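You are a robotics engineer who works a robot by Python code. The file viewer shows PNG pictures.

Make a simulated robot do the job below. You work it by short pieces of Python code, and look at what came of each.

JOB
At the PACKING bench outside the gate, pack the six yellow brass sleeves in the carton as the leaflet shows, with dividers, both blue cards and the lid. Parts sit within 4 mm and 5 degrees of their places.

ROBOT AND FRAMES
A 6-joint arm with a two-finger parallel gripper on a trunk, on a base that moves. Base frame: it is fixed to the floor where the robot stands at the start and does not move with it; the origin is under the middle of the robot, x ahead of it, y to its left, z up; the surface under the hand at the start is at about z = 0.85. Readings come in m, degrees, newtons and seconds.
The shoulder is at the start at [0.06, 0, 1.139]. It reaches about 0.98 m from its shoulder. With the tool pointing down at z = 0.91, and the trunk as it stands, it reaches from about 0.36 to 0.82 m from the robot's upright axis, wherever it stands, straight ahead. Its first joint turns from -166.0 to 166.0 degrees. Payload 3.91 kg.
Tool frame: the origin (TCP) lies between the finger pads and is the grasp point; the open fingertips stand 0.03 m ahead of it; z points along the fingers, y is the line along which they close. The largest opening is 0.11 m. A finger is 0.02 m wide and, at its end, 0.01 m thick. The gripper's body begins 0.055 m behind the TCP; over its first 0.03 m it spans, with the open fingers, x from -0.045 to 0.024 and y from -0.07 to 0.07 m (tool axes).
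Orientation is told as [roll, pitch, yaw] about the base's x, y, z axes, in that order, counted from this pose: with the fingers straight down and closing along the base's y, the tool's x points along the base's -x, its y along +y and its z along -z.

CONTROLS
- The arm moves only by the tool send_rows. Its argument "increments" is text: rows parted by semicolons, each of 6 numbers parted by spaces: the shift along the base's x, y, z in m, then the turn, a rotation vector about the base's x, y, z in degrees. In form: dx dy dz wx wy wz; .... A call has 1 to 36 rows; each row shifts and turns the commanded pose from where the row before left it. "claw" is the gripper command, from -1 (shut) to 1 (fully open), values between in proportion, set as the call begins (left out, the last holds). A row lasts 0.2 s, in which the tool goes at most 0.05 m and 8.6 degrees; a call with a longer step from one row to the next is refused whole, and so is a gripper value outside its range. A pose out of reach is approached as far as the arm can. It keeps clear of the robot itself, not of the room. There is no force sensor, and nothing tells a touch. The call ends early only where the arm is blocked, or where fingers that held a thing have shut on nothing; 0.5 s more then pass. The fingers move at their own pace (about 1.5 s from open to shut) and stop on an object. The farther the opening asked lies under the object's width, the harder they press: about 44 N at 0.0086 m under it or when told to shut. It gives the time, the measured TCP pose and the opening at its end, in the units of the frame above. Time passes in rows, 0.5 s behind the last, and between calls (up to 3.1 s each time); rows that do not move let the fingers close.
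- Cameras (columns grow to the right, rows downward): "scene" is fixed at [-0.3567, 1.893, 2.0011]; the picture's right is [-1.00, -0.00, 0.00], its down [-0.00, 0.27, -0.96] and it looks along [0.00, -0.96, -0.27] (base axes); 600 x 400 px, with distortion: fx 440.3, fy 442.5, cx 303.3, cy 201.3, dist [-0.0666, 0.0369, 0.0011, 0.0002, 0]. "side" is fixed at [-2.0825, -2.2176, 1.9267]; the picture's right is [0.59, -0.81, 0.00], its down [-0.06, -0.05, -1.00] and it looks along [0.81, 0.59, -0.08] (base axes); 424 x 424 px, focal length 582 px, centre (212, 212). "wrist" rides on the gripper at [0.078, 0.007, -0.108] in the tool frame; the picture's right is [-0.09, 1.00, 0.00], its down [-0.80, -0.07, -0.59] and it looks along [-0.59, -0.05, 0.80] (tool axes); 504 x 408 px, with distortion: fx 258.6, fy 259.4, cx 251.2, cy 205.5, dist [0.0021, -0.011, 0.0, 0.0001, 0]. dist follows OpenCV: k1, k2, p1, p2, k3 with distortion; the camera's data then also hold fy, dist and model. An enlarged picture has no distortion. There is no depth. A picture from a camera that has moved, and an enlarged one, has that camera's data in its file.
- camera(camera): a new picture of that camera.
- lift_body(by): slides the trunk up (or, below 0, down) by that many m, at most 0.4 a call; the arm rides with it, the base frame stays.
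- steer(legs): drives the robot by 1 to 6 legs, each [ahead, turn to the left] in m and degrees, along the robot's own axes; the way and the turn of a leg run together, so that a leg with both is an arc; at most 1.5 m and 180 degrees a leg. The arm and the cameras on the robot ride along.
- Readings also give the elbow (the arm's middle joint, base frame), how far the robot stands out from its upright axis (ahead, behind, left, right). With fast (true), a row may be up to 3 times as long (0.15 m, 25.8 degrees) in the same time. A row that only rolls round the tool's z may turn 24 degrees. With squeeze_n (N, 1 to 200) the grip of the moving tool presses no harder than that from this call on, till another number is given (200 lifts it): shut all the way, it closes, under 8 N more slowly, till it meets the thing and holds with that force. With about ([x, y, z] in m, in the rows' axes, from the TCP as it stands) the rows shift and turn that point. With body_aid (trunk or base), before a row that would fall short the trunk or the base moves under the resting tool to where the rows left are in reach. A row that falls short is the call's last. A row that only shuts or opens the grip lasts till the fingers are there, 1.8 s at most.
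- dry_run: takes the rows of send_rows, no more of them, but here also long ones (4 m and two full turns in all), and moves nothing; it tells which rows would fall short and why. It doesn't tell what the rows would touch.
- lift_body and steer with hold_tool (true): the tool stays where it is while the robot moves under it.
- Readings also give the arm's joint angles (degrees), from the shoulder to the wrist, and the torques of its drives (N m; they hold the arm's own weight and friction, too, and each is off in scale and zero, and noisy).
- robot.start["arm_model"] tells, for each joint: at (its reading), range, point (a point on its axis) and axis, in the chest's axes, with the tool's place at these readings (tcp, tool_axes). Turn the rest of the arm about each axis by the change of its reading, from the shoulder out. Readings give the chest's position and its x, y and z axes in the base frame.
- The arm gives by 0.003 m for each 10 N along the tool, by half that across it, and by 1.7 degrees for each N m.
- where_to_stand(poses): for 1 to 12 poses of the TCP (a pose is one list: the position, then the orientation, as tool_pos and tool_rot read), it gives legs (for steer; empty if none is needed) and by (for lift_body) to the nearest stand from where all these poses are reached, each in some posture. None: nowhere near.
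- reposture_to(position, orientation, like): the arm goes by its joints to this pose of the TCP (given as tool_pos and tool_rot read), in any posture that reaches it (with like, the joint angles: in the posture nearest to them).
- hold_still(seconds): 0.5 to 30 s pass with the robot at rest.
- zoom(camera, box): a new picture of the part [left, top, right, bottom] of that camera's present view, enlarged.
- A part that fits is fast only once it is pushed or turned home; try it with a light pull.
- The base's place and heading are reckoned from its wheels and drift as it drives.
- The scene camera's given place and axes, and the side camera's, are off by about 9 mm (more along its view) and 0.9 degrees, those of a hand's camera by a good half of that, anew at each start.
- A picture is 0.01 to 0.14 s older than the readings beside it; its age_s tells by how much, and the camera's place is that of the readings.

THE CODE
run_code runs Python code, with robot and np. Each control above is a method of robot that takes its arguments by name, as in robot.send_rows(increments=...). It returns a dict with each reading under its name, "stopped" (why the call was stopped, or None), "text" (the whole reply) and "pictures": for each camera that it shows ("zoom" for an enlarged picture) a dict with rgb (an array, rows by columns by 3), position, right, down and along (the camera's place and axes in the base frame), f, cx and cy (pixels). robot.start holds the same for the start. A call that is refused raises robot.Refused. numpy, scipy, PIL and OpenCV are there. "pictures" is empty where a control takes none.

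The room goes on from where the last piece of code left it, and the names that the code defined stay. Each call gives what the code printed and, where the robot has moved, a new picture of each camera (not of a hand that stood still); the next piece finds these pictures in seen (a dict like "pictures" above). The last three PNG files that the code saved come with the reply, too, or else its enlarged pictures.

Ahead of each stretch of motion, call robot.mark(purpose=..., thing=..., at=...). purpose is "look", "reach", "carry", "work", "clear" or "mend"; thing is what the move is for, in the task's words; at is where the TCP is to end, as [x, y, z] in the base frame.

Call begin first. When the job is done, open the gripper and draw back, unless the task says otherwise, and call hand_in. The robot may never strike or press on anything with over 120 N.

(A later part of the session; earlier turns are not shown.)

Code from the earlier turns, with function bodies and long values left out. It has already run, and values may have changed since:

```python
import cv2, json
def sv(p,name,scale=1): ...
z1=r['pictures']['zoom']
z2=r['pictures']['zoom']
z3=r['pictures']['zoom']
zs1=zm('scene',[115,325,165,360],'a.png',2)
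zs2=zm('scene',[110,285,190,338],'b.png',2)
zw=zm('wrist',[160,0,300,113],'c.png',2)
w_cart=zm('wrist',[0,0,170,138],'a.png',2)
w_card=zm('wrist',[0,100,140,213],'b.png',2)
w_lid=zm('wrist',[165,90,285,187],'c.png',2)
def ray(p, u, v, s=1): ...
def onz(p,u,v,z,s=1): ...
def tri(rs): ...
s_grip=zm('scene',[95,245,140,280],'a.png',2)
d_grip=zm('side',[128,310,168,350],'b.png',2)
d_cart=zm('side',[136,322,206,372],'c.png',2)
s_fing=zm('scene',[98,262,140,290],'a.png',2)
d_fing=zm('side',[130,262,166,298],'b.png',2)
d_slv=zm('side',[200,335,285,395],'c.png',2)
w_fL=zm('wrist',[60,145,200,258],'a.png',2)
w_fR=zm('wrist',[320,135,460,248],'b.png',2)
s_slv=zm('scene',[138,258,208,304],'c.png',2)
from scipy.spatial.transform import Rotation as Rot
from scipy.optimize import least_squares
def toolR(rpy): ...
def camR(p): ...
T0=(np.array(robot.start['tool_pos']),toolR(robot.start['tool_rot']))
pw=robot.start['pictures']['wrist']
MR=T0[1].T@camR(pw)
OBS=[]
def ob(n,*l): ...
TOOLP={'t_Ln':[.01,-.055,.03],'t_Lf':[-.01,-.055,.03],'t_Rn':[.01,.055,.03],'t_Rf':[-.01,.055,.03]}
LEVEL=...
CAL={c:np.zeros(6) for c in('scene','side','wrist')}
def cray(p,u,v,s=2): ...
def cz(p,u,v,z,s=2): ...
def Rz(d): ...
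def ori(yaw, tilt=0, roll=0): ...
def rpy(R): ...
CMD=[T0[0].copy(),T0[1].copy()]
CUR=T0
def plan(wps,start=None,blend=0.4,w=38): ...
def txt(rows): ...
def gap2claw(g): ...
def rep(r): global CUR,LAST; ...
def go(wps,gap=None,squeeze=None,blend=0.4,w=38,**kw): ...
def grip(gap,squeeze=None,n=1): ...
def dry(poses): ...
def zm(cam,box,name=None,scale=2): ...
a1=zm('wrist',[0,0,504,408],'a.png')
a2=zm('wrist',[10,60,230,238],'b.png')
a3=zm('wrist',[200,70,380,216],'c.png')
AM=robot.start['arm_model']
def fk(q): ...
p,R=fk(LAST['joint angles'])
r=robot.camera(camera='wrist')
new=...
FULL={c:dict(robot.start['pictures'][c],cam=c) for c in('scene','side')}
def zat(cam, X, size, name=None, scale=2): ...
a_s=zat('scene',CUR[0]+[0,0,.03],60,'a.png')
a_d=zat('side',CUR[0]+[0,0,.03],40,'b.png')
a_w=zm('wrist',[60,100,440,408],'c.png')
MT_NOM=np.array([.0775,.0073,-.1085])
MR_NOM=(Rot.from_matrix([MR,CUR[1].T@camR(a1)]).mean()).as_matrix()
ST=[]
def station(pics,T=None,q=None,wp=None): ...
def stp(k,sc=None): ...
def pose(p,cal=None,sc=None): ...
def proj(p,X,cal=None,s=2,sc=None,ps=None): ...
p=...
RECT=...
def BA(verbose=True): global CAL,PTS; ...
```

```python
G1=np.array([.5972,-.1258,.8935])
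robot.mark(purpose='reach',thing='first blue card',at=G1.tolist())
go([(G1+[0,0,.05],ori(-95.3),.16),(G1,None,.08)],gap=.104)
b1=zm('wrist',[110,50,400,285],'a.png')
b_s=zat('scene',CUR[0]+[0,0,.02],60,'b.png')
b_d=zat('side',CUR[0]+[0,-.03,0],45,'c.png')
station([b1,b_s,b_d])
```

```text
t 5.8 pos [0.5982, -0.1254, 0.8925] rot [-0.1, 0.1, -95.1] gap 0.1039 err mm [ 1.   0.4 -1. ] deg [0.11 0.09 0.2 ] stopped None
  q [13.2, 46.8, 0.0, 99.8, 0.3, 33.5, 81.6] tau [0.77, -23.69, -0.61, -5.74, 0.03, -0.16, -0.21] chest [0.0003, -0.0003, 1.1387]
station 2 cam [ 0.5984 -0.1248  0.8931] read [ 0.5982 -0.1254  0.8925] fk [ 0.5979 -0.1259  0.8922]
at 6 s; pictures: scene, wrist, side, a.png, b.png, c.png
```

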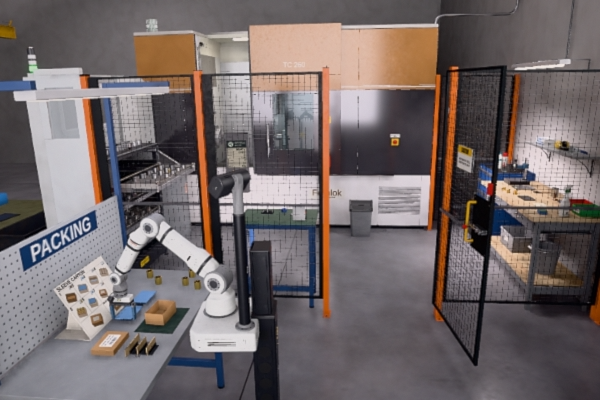

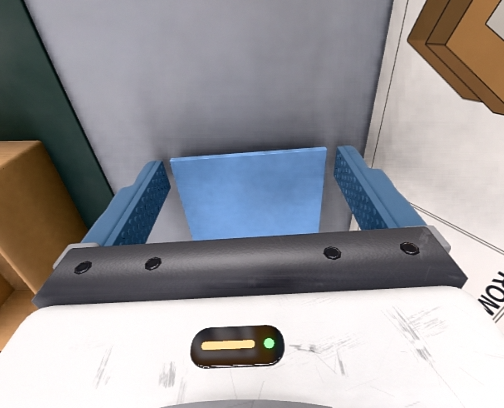

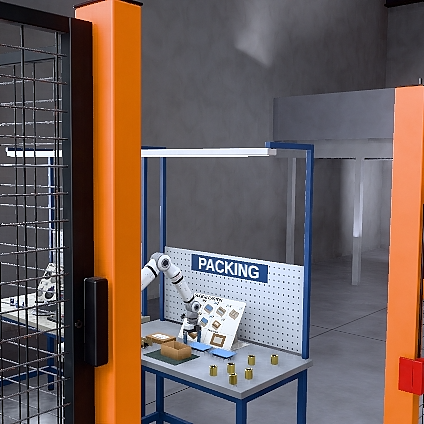

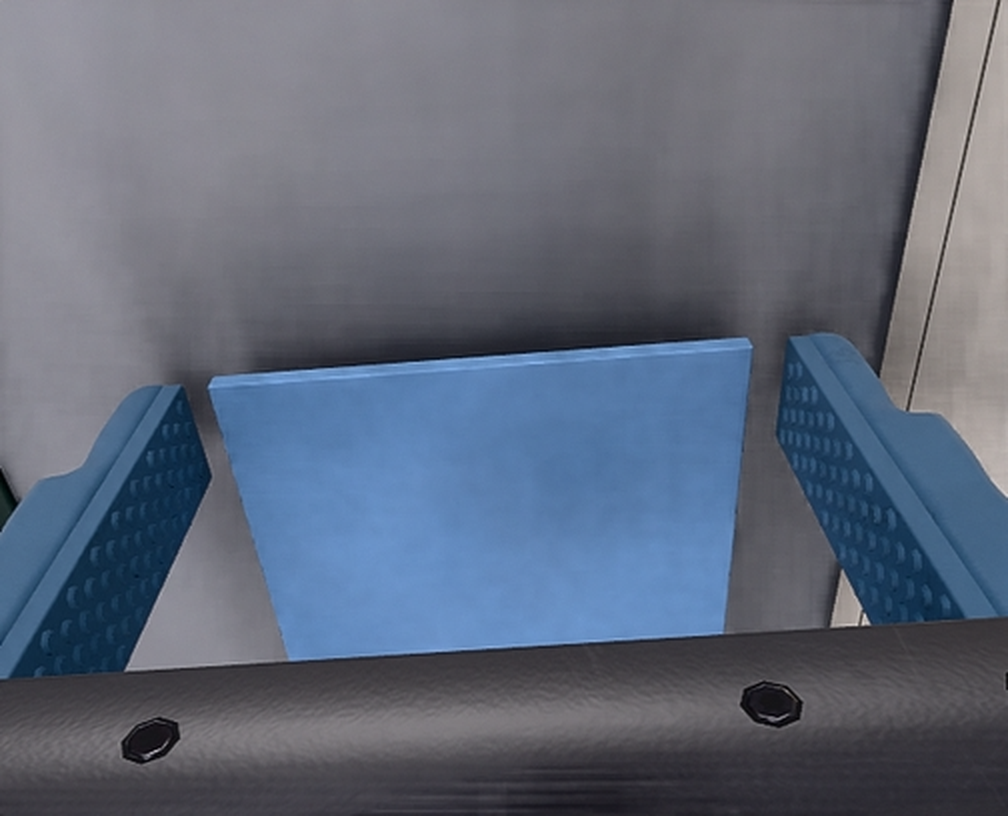

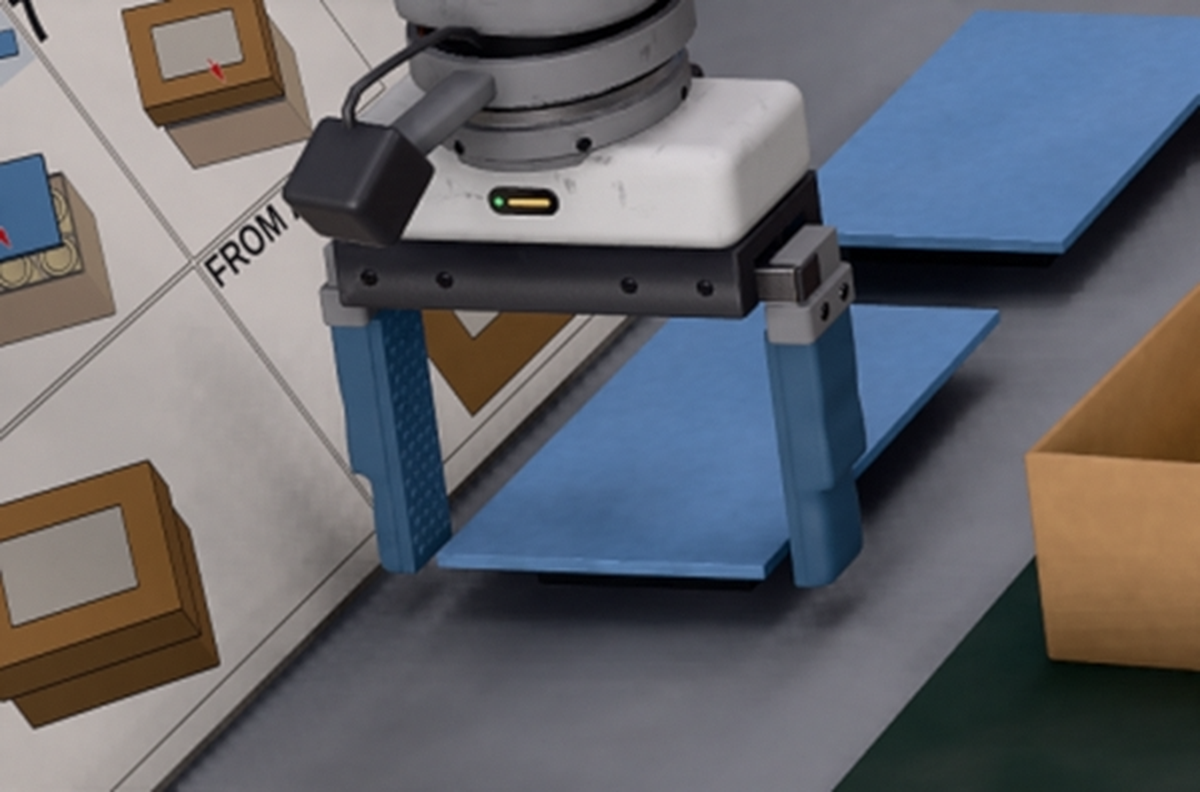

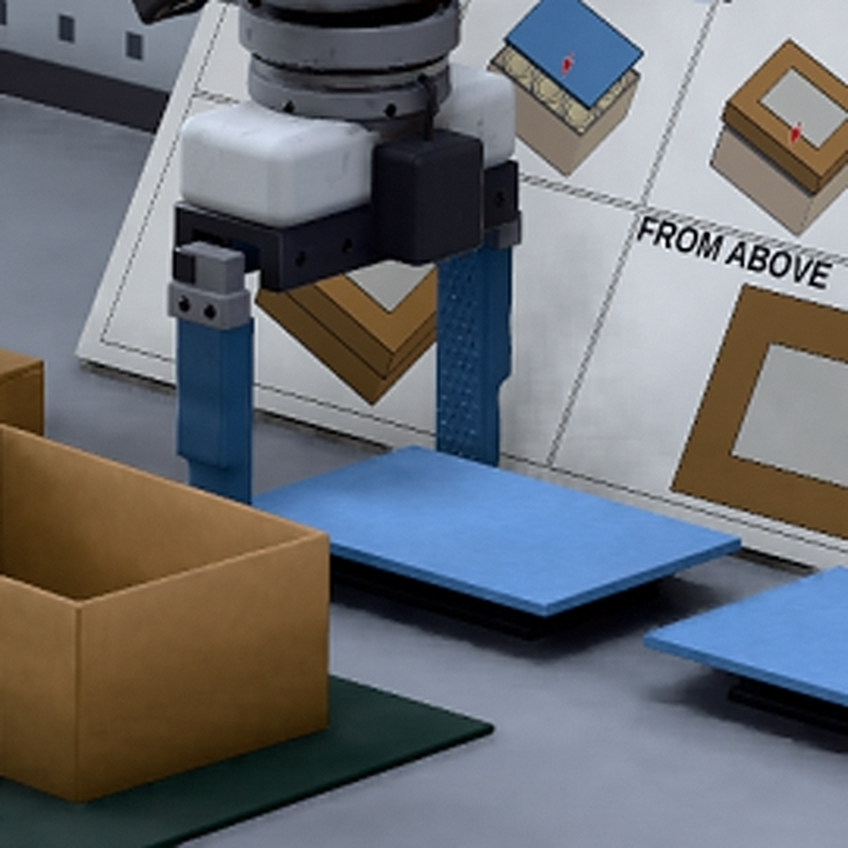

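```python
ob('c1_np',(b1,208,391),(b_s,764,567)); ob('c1_fp',(b1,752,349),(b_s,437,556),(b_d,414,445)); ob('c1_nm',(b_s,999,311),(b_d,545,606)); ob('c1_fm',(b_d,741,539))
ob('t_s1',(b_s,705,287));ob('t_s2',(b_s,629,285));ob('t_s3',(b_s,445,279));ob('t_s4',(b_s,369,277));ob('t_led',(b_s,498,201))
OBS[:]=[o for o in OBS if not((o[0],o[1]['cam'],o[1]['st']) in [('t_Rf','side',1),('c1_np','wrist',0)] or (o[0]=='lid_nm' and o[1] is d_cart))]
BA(False)
def intool(X,k): t,R=stp(k); return (np.array(X)-t)@R
for n in('c1_np','c1_fp','c1_nm','c1_fm'): print(n,PTS[n],intool(PTS[n],2))
grip(.0,squeeze=20)
b2=zm('wrist',[110,50,400,285],'a.png'); station([b2])
```

```text
cost 47.790551311184785 391 168
scene [-0.0042 -0.0114 -0.0101] [ 0.6009 -0.1085  0.8149]
side [ 0.0003 -0.0021  0.0047] [-0.0687 -0.1735 -0.622 ]
wrist [ 0.0001  0.0021 -0.004 ] [-0.5371  0.1897 -0.0913]
wrist sd [0.0001 0.0003 0.0005] [0.0912 0.0505 0.0449]
st 0 [0.4722 0.1524 1.202 ] [ 0.2048 -0.056  -0.6543] [-0.039  -0.018  -0.0023]
st 1 [ 0.5402 -0.0989  1.0591] [-0.0387 -0.3624  0.2286] [-0.0421  0.0721  0.0519]
st 2 [ 0.598  -0.125   0.8927] [-0.2203  0.3798  0.1687] [ 0.0366 -0.006  -0.0006]
mat_fp centre [ 0.3961 -0.1343  0.852 ] L 0.2590 W 0.1988 yaw -95.30
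ct_fp centre [ 0.4117 -0.1543  0.9126] L 0.1480 W 0.0997 yaw -99.11
c1_fp centre [ 0.5921 -0.1825  0.8696] L 0.1394 W 0.0905 yaw -95.22
c2_fp centre [ 0.5755 -0.361   0.8695] L 0.1383 W 0.0907 yaw -95.50
lid_fp centre [0.5742 0.1015 0.8768] L 0.1575 W 0.1088 yaw -93.71
c1_np [ 0.5534 -0.109   0.8697] [ 0.0119 -0.0458  0.0232]
c1_fp [ 0.6436 -0.1171  0.8696] [0.0118 0.0448 0.0231]
c1_nm [ 0.5408 -0.2476  0.8695] [-0.1273 -0.046   0.023 ]
c1_fm [ 0.6308 -0.2561  0.8696] [-0.1277  0.0444  0.0227]
t 7.4 pos [0.5978, -0.1255, 0.8928] rot [-0.1, 0.1, -95.1] gap 0.0898 err mm [ 0.6  0.3 -0.7] deg [0.11 0.09 0.2 ] stopped None
  q [13.2, 46.7, 0.0, 99.9, 0.3, 33.5, 81.6] tau [0.41, -22.61, -0.53, -6.33, -0.02, -0.07, -0.12] chest [0.0002, -0.0003, 1.1387]
station 3 cam [ 0.598  -0.125   0.8933] read [ 0.5978 -0.1255  0.8928] fk [ 0.5975 -0.1258  0.8927]
at 7 s; pictures: scene, wrist, side, a.png
```

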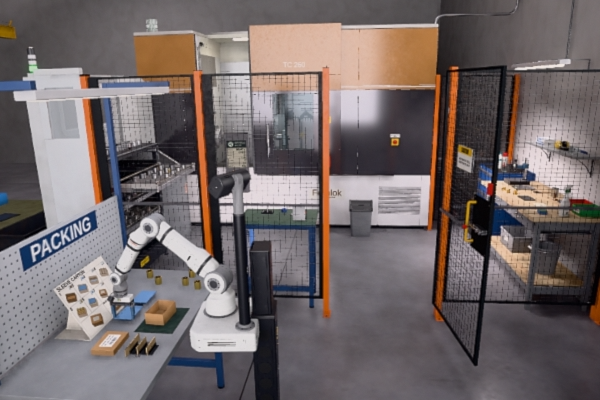

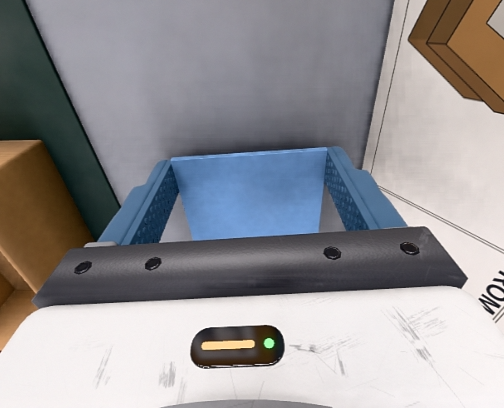

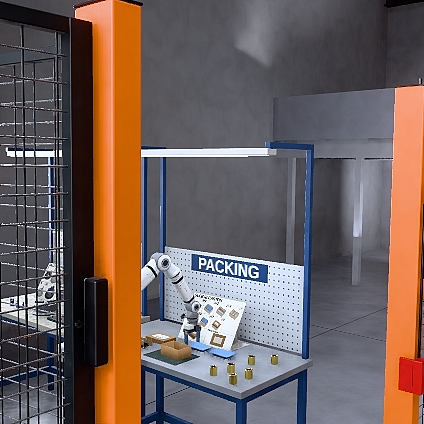

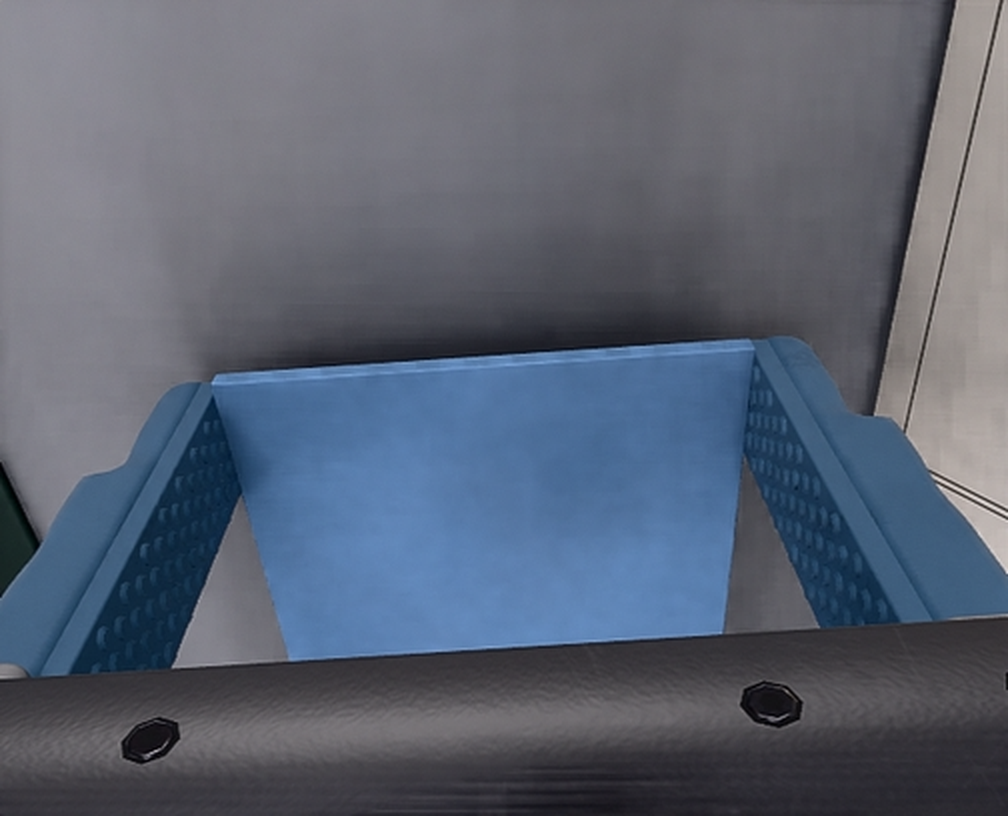

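```python
CC=np.array([.4117,-.1543,0]); CY=-99.1
def C(s,t,z):  # carton frame: s along the length (toward -y), t across (toward +x)
    return CC+Rz(CY)@np.array([s,t,z])
def inC(X): return (np.array(X)-CC)@Rz(CY)
print('floor corner',inC(cz(w_cart,102,471,.855)),inC(cz(w_cart,505,502,.855)),inC(cz(w_cart,0,238,.855)))
print('floor edges',inC(cz(a2,700,646,.855)),inC(cz(a2,840,644,.855)),inC(cz(a2,484,268,.855)),inC(cz(a2,567,522,.855)))
LOW=np.array([-.1275,0,.027])
Rk=ori(CY-.2,-32)
fin=C(.0692,0,.856)-Rk@LOW
pre=C(.060,0,.925)-Rk@LOW
print(pre,fin)
robot.mark(purpose='carry',thing='first blue card',at=fin.tolist())
go([(G1+[0,0,.03],None,.1),(G1+[-.03,.01,.09],ori(-96,-4),.15),(pre+[.03,0,.012],ori(-98.5,-26),.16),(pre,Rk,.1)])
c1=zm('wrist',[70,30,430,321],'a.png')
c_s=zat('scene',C(0,0,.94),80,'b.png')
c_d=zat('side',C(0,0,.94),45,'c.png')
station([c1,c_s,c_d])
```

```text
floor corner [0.0738 0.0481 0.855 ] [-0.0378  0.0479  0.855 ] [ 0.0736 -0.0077  0.855 ]
floor edges [ 0.0738 -0.0184  0.855 ] [0.0736 0.0286 0.855 ] [-0.0528 -0.0489  0.855 ] [ 0.0258 -0.0493  0.855 ]
[ 0.4174 -0.121   1.0155] [ 0.4159 -0.13    0.9465]
t 10.2 pos [0.4185, -0.12, 1.0131] rot [-0.3, 31.8, -99.4] gap 0.0898 err mm [ 1.1  1.  -2.4] deg [-0.16  0.28  0.06] stopped None
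  q [33.5, 23.4, 0.0, 126.8, 38.1, 51.1, 35.9] tau [0.98, -16.5, -0.7, -5.15, 0.24, 0.53, -0.17] chest [0.0002, -0.0003, 1.1387]
station 4 cam [ 0.4188 -0.1186  1.015 ] read [ 0.4185 -0.12    1.0131] fk [ 0.4189 -0.1199  1.0146]
at 10 s; pictures: scene, wrist, side, a.png, b.png, c.png
```

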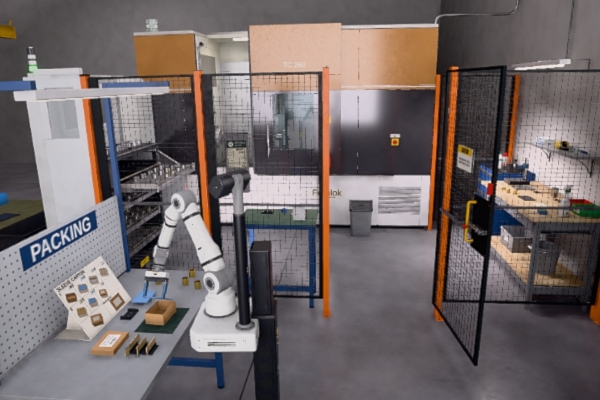

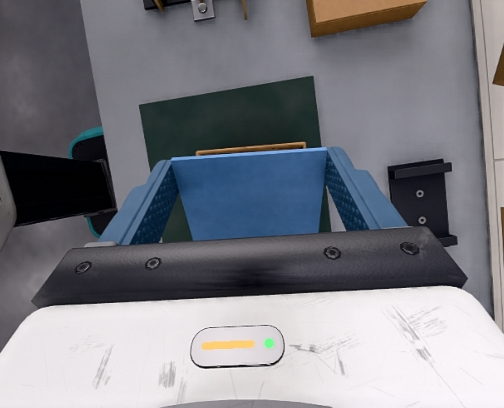

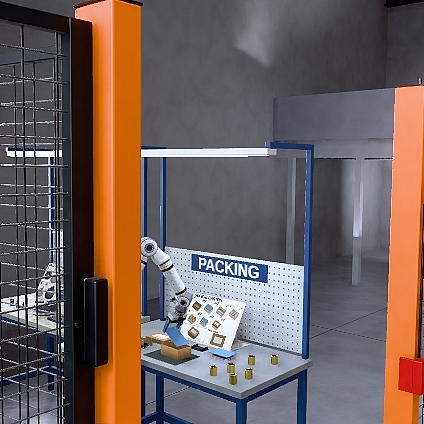

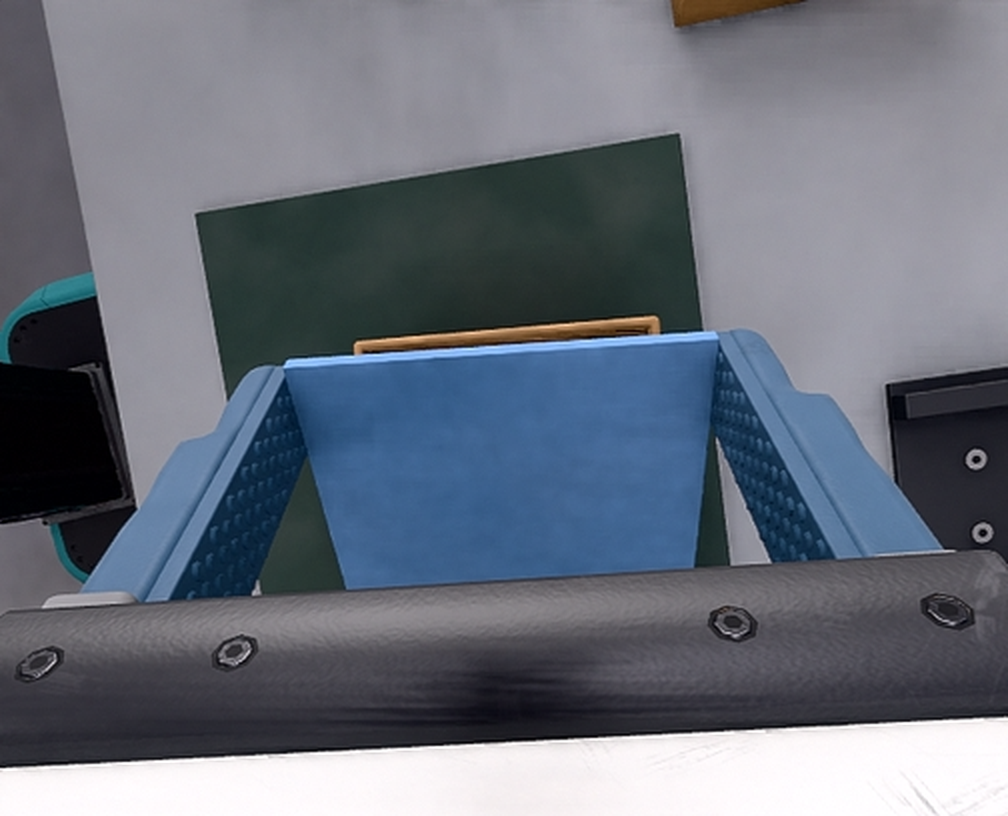

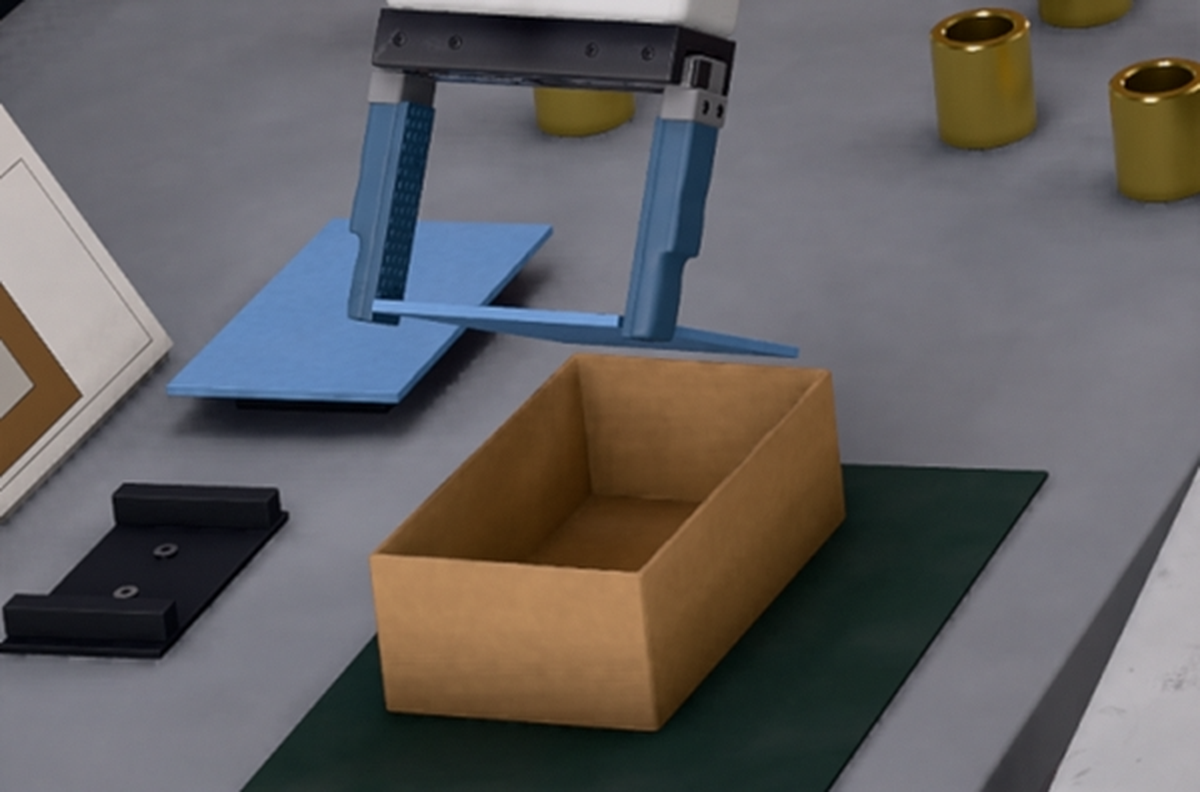

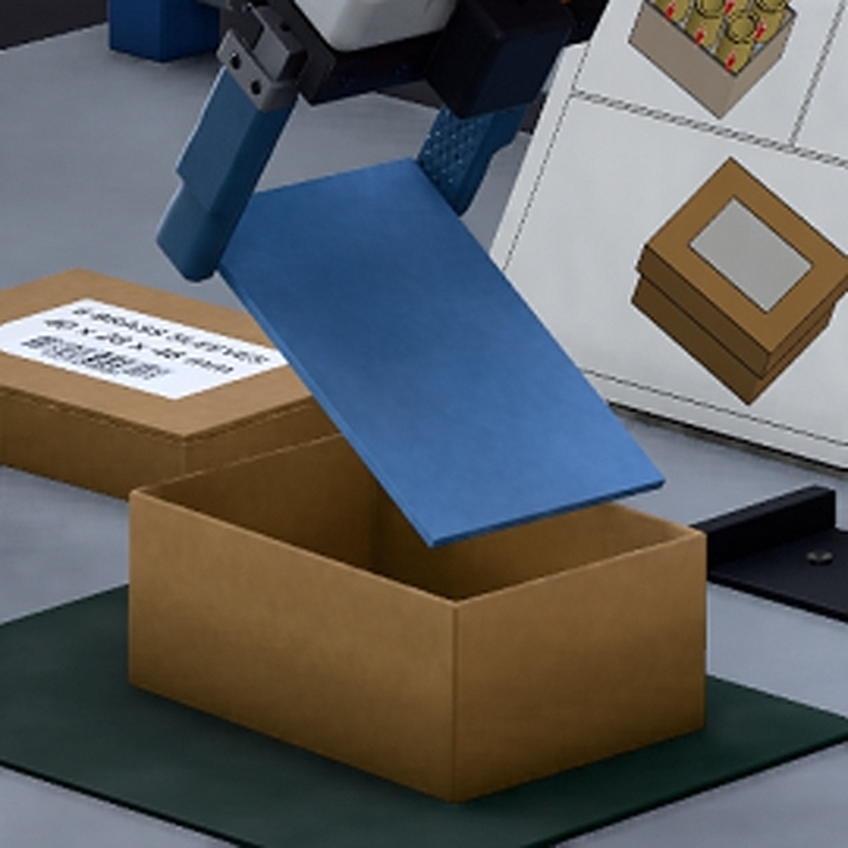

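```python
c2=zm('wrist',[185,100,315,205],'a.png'); c2['st']=4
c3=zm('wrist',[130,0,430,243],'b.png'); c3['st']=4
X,e=tri([cray(c_s,798,348),cray(c_d,436,538)]);print('low top corner',inC(X),e,intool(X,4))
t,R=stp(4)
for q in([-.1275,-.045,.0232],[-.1275,.045,.0232]): print(inC(t+R@q),proj(c_s,t+R@q),proj(c_d,t+R@q))
for n,u,v in [('mat_np',195,213),('mat_fp',680,133),('ct_np',354,342),('ct_fp',659,316)]: print(n,(cz(c1,u,v,PTS[n][2])-PTS[n])*1000)
```

```text
low top corner [ 0.0601 -0.0453  0.9282] [0.0, 0.0] [-0.1268 -0.0461  0.0228]
[ 0.0605 -0.0442  0.9275] [795.8707 348.9126] [439.5342 540.0029]
[0.0607 0.0458 0.9271] [563.3288 334.0641] [666.4182 478.1772]
mat_np [-0.475   1.0688  0.    ]
mat_fp [0.253  0.9991 0.    ]
ct_np [-0.5116  0.9003  0.    ]
ct_fp [0.0492 1.4043 0.    ]
at 10 s; pictures: a.png, b.png
```

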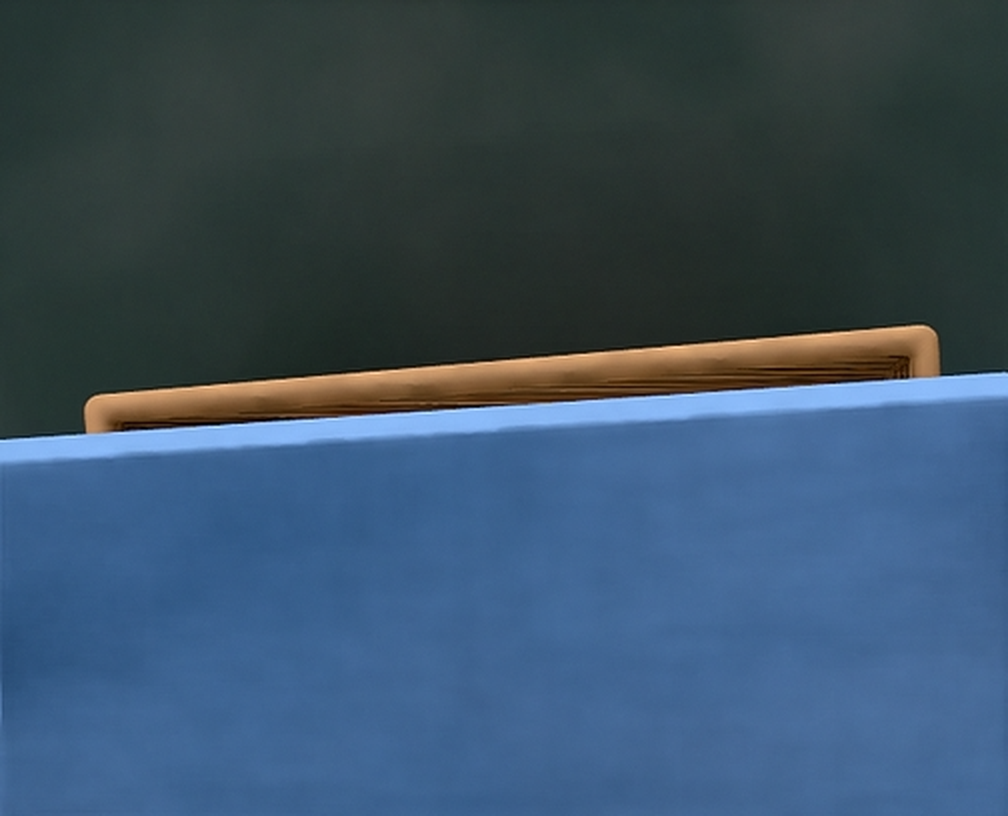

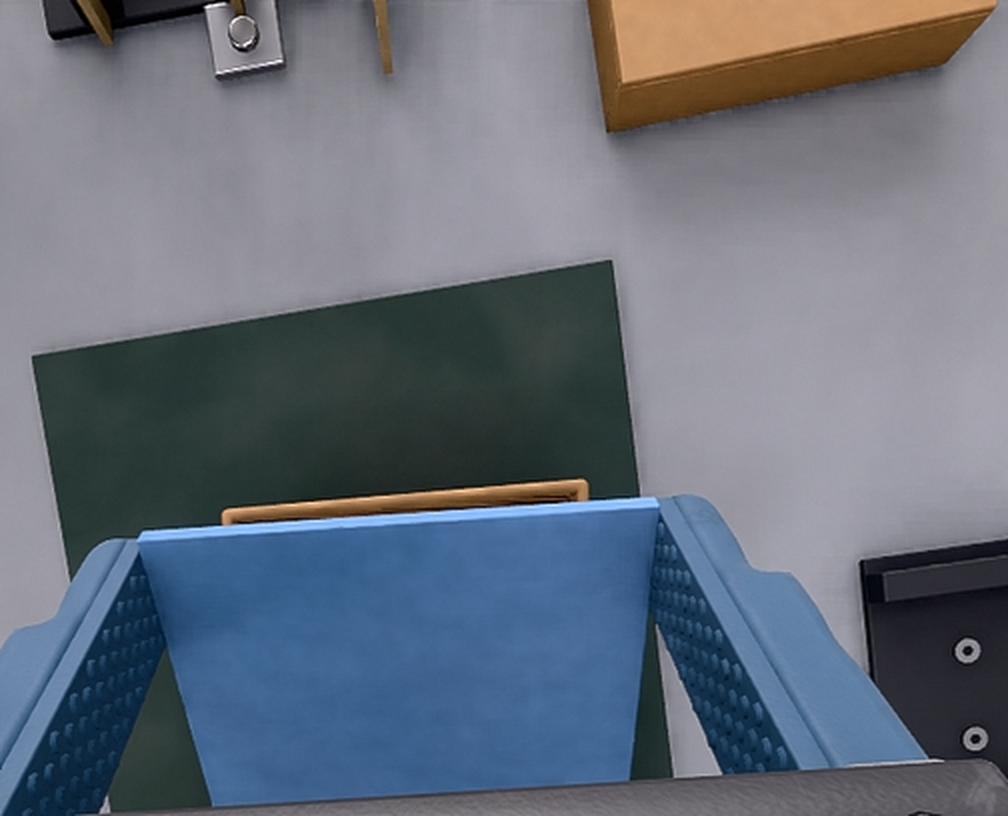

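```python
ob('mat_np',(c3,32,356));ob('mat_fp',(c3,611,260));ob('ct_np',(c2,88,399),(c_s,640,574),(c_d,130,491));ob('ct_fp',(c2,935,328),(c_s,371,555))
ob('ct_nm',(c_s,831,370),(c_d,457,603));ob('ct_fm',(c_s,574,353),(c_d,707,532))
ob('lid_nm',(c3,621,84))
ob('t_s1',(c_s,647,53));ob('t_s2',(c_s,590,50));ob('t_s3',(c_s,455,42));ob('t_s4',(c_s,398,38))
BA(False)
CC=np.r_[np.mean([PTS[n] for n in RECT[1]],0)[:2],0]
for z in(.855,.857,.859):
    print(z,'corner',inC(cz(c_s,592,495,z)),inC(cz(w_cart,102,471,z)),inC(cz(a2,700,646,z))[0],inC(cz(a2,567,522,z))[1])
for u,v in[(84,430),(941,370),(300,377),(800,334),(115,428),(912,372),(300,405),(800,362)]: print(inC(cz(c2,u,v,.911)))
t,R=stp(4)
for q in([-.1275,-.045,.0232],[-.1275,.045,.0232],[.012,-.045,.0232],[.012,.045,.0232]): print(inC(t+R@q))
X,e=tri([cray(c_s,798,348),cray(c_d,436,538)]);print('low top corner',inC(X),e,intool(X,4))
```

```text
cost 53.54256559735164 429 174
scene [-0.0034 -0.0115 -0.0101] [ 0.5981 -0.1268  0.8185]
side [-0.0012 -0.0036  0.0055] [-0.0951 -0.1542 -0.6283]
wrist [ 0.0001  0.002  -0.0042] [-0.5507  0.1936 -0.0868]
wrist sd [0.0001 0.0003 0.0005] [0.0829 0.049  0.0439]
st 0 [0.4721 0.1525 1.2019] [ 0.0926  0.0279 -0.7406] [-0.0296 -0.0145  0.0105]
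st 1 [ 0.5402 -0.0987  1.0591] [-0.1036 -0.1974  0.2127] [-0.0132  0.074   0.0454]
st 2 [ 0.5979 -0.1248  0.8927] [-0.2733  0.553   0.1371] [ 0.0388 -0.0051 -0.0009]
st 4 [ 0.419  -0.1199  1.0143] [ 0.2303 -0.3511  0.0579] [-0.0308  0.0005 -0.0268]
mat_fp centre [ 0.3961 -0.1339  0.8522] L 0.2590 W 0.1988 yaw -95.31
ct_fp centre [ 0.4117 -0.154   0.9127] L 0.1480 W 0.0997 yaw -99.08
c1_fp centre [ 0.5921 -0.1822  0.8696] L 0.1394 W 0.0905 yaw -95.22
c2_fp centre [ 0.5754 -0.3607  0.8695] L 0.1383 W 0.0907 yaw -95.48
lid_fp centre [0.5741 0.1016 0.8766] L 0.1577 W 0.1090 yaw -93.73
0.855 corner [0.0739 0.049  0.855 ] [0.0739 0.0481 0.855 ] 0.07382648047687113 -0.04932628269643366
0.857 corner [0.0705 0.047  0.857 ] [0.0722 0.0476 0.857 ] 0.07239457632901258 -0.04825739967192127
0.859 corner [0.0671 0.0451 0.859 ] [0.0706 0.0471 0.859 ] 0.07096267218115401 -0.047188516647408876
[-0.0707 -0.0511  0.911 ]
[-0.0694  0.0507  0.911 ]
[-0.0748 -0.0246  0.911 ]
[-0.0749  0.0346  0.911 ]
[-0.0707 -0.0473  0.911 ]
[-0.0695  0.0474  0.911 ]
[-0.0716 -0.0249  0.911 ]
[-0.0717  0.0344  0.911 ]
[ 0.061  -0.0439  0.9276]
[0.0614 0.0461 0.9272]
[-0.0575 -0.0432  1.0011]
[-0.0572  0.0468  1.0007]
low top corner [ 0.06   -0.0453  0.9282] [0.0, 0.0] [-0.1263 -0.0464  0.0232]
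at 10 s; pictures: none, as the robot has not moved
```

```python
off=Rz(CY)@np.array([.0009,-.0009,.0010])
fin=C(.0692,0,.8585)-Rk@LOW+off
mid=C(.063,0,.905)-Rk@LOW+off
go([(mid,Rk,.05),(fin,Rk,.06)])
d1=zm('wrist',[70,30,430,321],'a.png')
d_s=zat('scene',C(0,0,.91),70,'b.png')
d_d=zat('side',C(0,0,.91),40,'c.png')
k=station([d1,d_s,d_d]); t,R=stp(k); print(inC(t+R@LOW))
```

```text
t 12.1 pos [0.416, -0.1304, 0.9492] rot [-0.3, 31.8, -99.5] gap 0.0898 err mm [ 1.2  0.1 -0.8] deg [-0.16  0.28 -0.04] stopped None
  q [35.0, 32.5, 0.0, 126.6, 42.4, 44.6, 27.5] tau [0.66, -18.31, -0.71, -3.78, 0.28, 0.42, -0.2] chest [0.0001, -0.0003, 1.1387]
station 5 cam [ 0.416  -0.1302  0.9511] read [ 0.416  -0.1304  0.9492] fk [ 0.4162 -0.1313  0.9495]
[ 0.0704 -0.0001  0.8599]
at 12 s; pictures: scene, wrist, side, a.png, b.png, c.png
```

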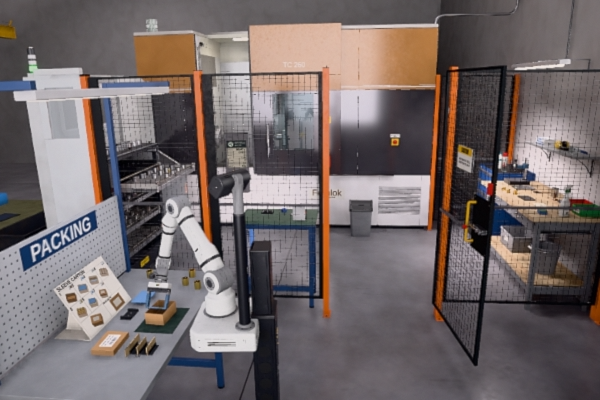

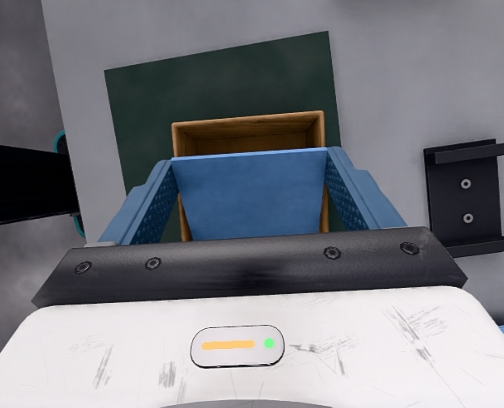

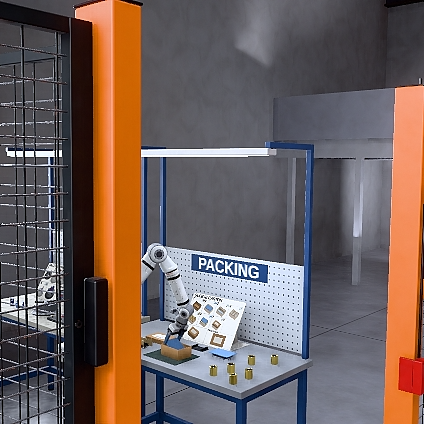

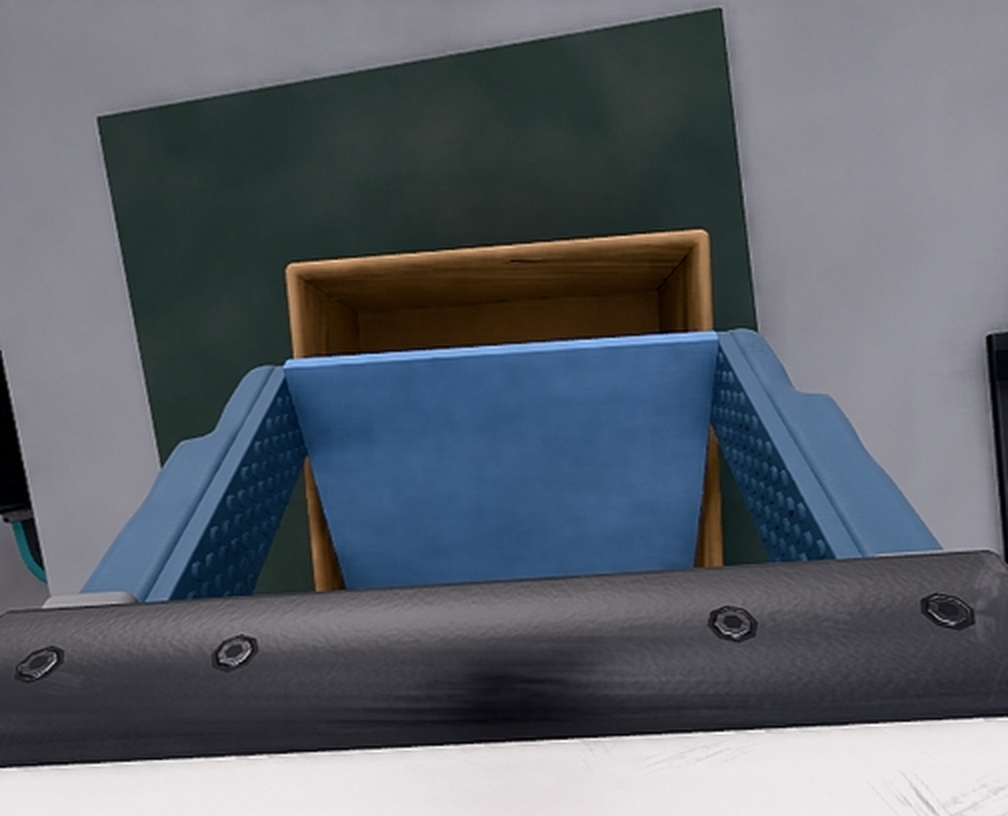

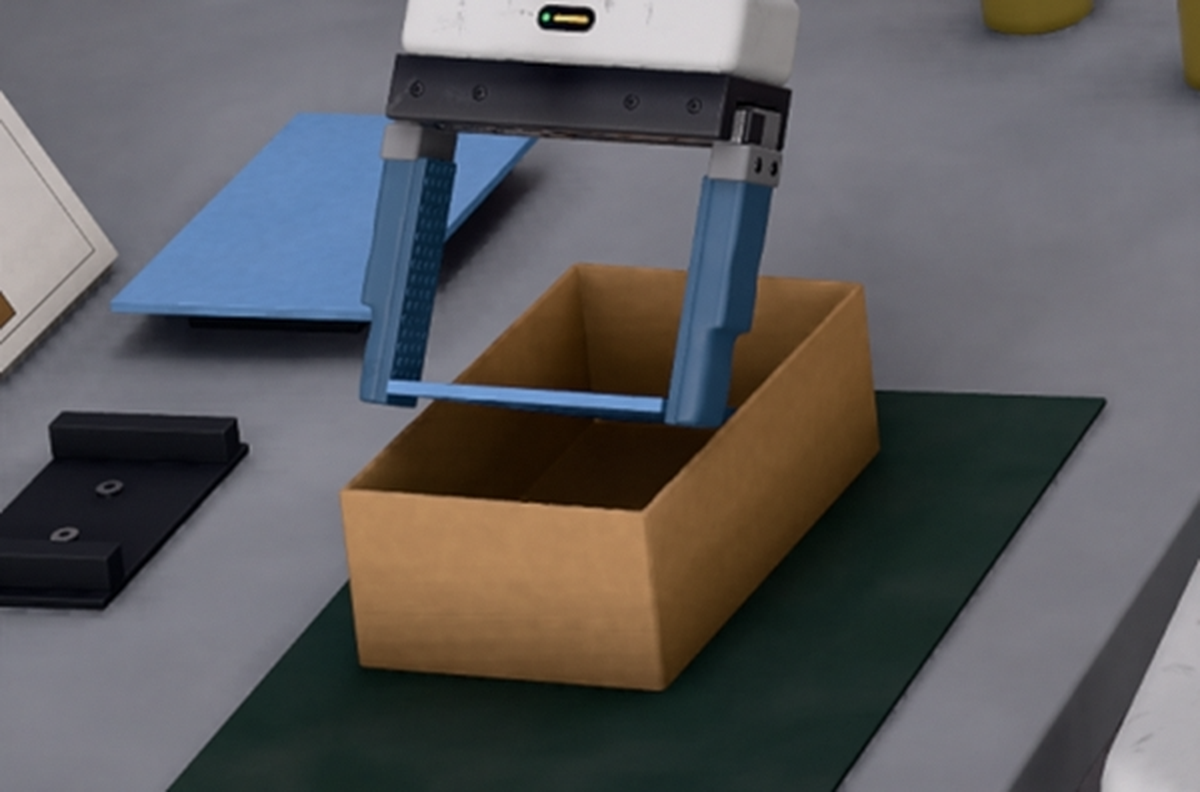

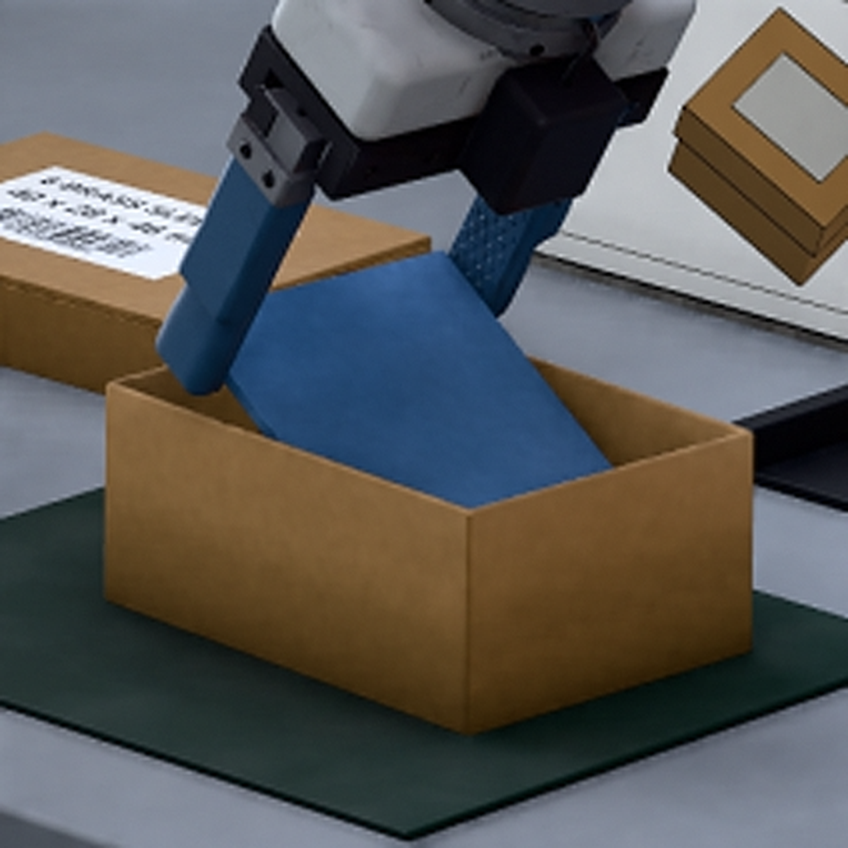

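```python
robot.mark(purpose='clear',thing='first blue card',at=CMD[0].tolist())
grip(.098)
e1=zm('wrist',[110,50,400,285],'a.png')
e_s=zat('scene',C(0,0,.90),70,'b.png')
station([e1,e_s])
```

```text
t 12.7 pos [0.4158, -0.1302, 0.9505] rot [0.3, 31.8, -99.1] gap 0.0981 err mm [1.  0.3 0.5] deg [-0.24 -0.22  0.04] stopped None
  q [35.1, 32.4, 0.0, 127.0, 43.0, 44.3, 26.5] tau [0.49, -18.11, -0.91, -4.04, 0.24, 0.49, -0.14] chest [0.0001, -0.0003, 1.1387]
station 6 cam [ 0.4135 -0.1294  0.9499] read [ 0.4158 -0.1302  0.9505] fk [ 0.4151 -0.1306  0.9492]
at 13 s; pictures: scene, wrist, side, a.png, b.png
```

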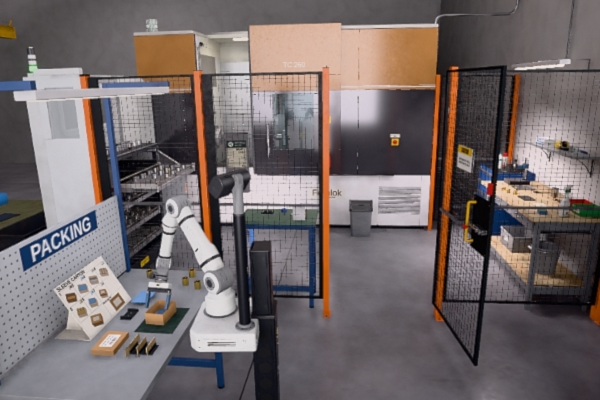

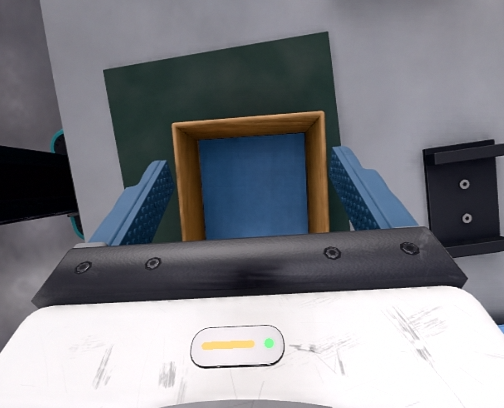

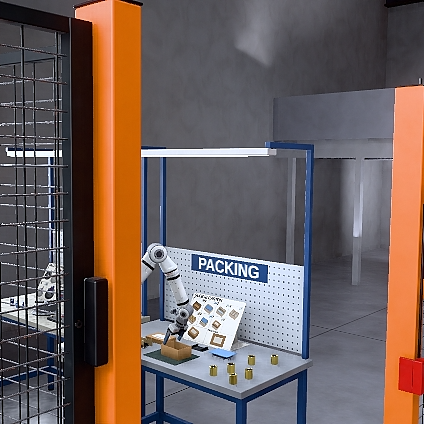

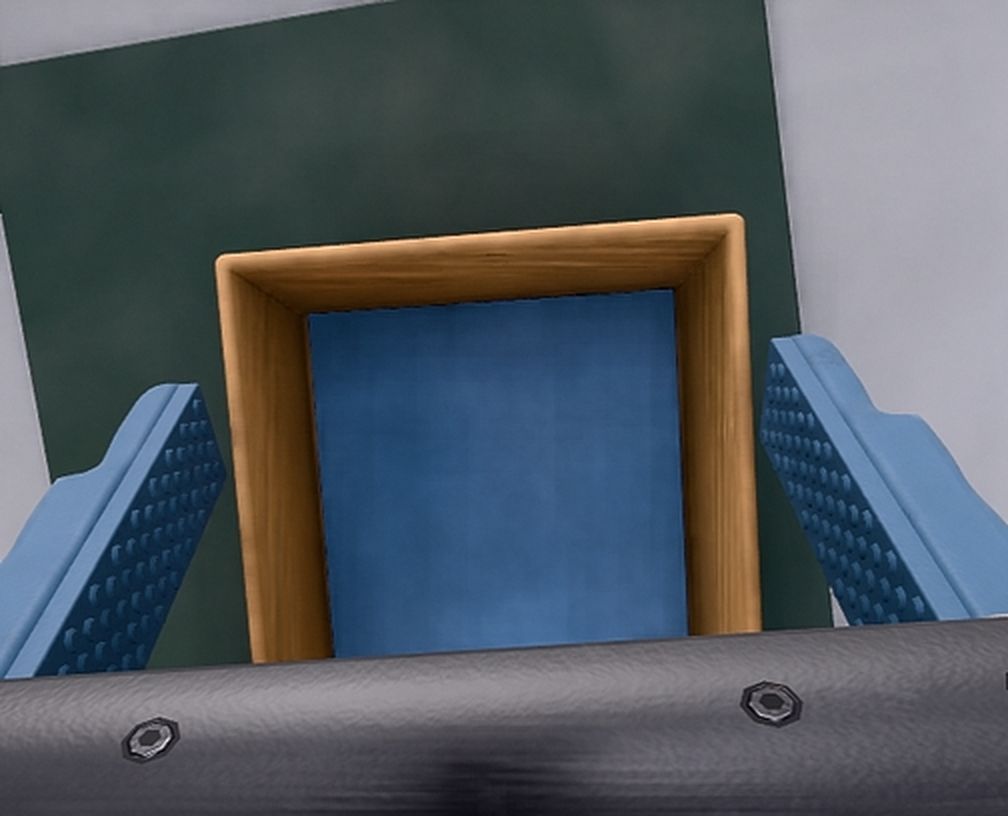

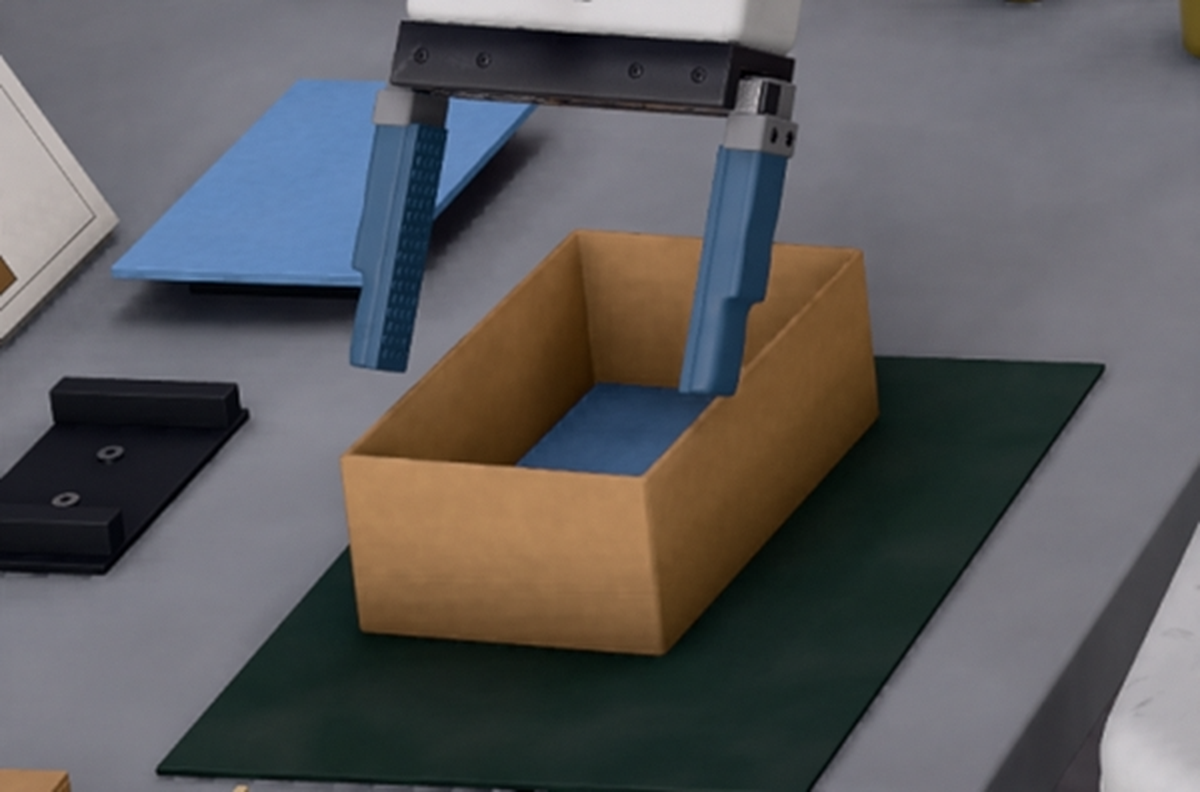

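```python
for z in(.859,.861,.863):
    a,b=cz(e1,309,314,z),cz(e1,672,289,z); print(z,inC(a),inC(b),np.linalg.norm(a-b),np.linalg.norm(cz(e1,335,655,z)-cz(e1,687,633,z)))
GL=(PTS['L_m']+PTS['L_p'])/2; print(GL)
robot.mark(purpose='reach',thing='long divider',at=[GL[0],GL[1],.9045])
go([(CMD[0]+[0,.005,.03],None,.12),([GL[0]-.005,GL[1]-.04,1.0],ori(-95.4),.2),([GL[0],GL[1],.985],None,.12)],gap=.026)
f1=zm('wrist',[130,0,400,219],'a.png')
f2=zm('wrist',[260,10,504,208],'b.png')
f_s=zat('scene',GL+[0,0,.06],80,'c.png')
station([f1,f2,f_s])
```

```text
0.859 [-0.0715 -0.0457  0.859 ] [-0.0701  0.0453  0.859 ] 0.09102165506878268 0.09128786467575443
0.861 [-0.0711 -0.0453  0.861 ] [-0.0698  0.0449  0.861 ] 0.09022417908315457 0.09048805632461894
0.863 [-0.0707 -0.0448  0.863 ] [-0.0694  0.0446  0.863 ] 0.08942670309752641 0.08968824797348343
[0.4559 0.1313 0.8923]
t 15.6 pos [0.4569, 0.131, 0.9828] rot [0.2, 0.1, -95.4] gap 0.0423 err mm [ 1.  -0.3 -2.2] deg [ 0.08 -0.21 -0.  ] stopped None
  q [-18.3, 24.1, 0.0, 125.5, 0.0, 30.3, 113.6] tau [-0.15, -16.14, -0.8, -5.75, 0.13, -0.04, -0.27] chest [0.0, -0.0004, 1.1387]
station 7 cam [0.4578 0.1326 0.9839] read [0.4569 0.131  0.9828] fk [0.4569 0.1309 0.9836]
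at 16 s; pictures: scene, wrist, side, a.png, b.png, c.png
```

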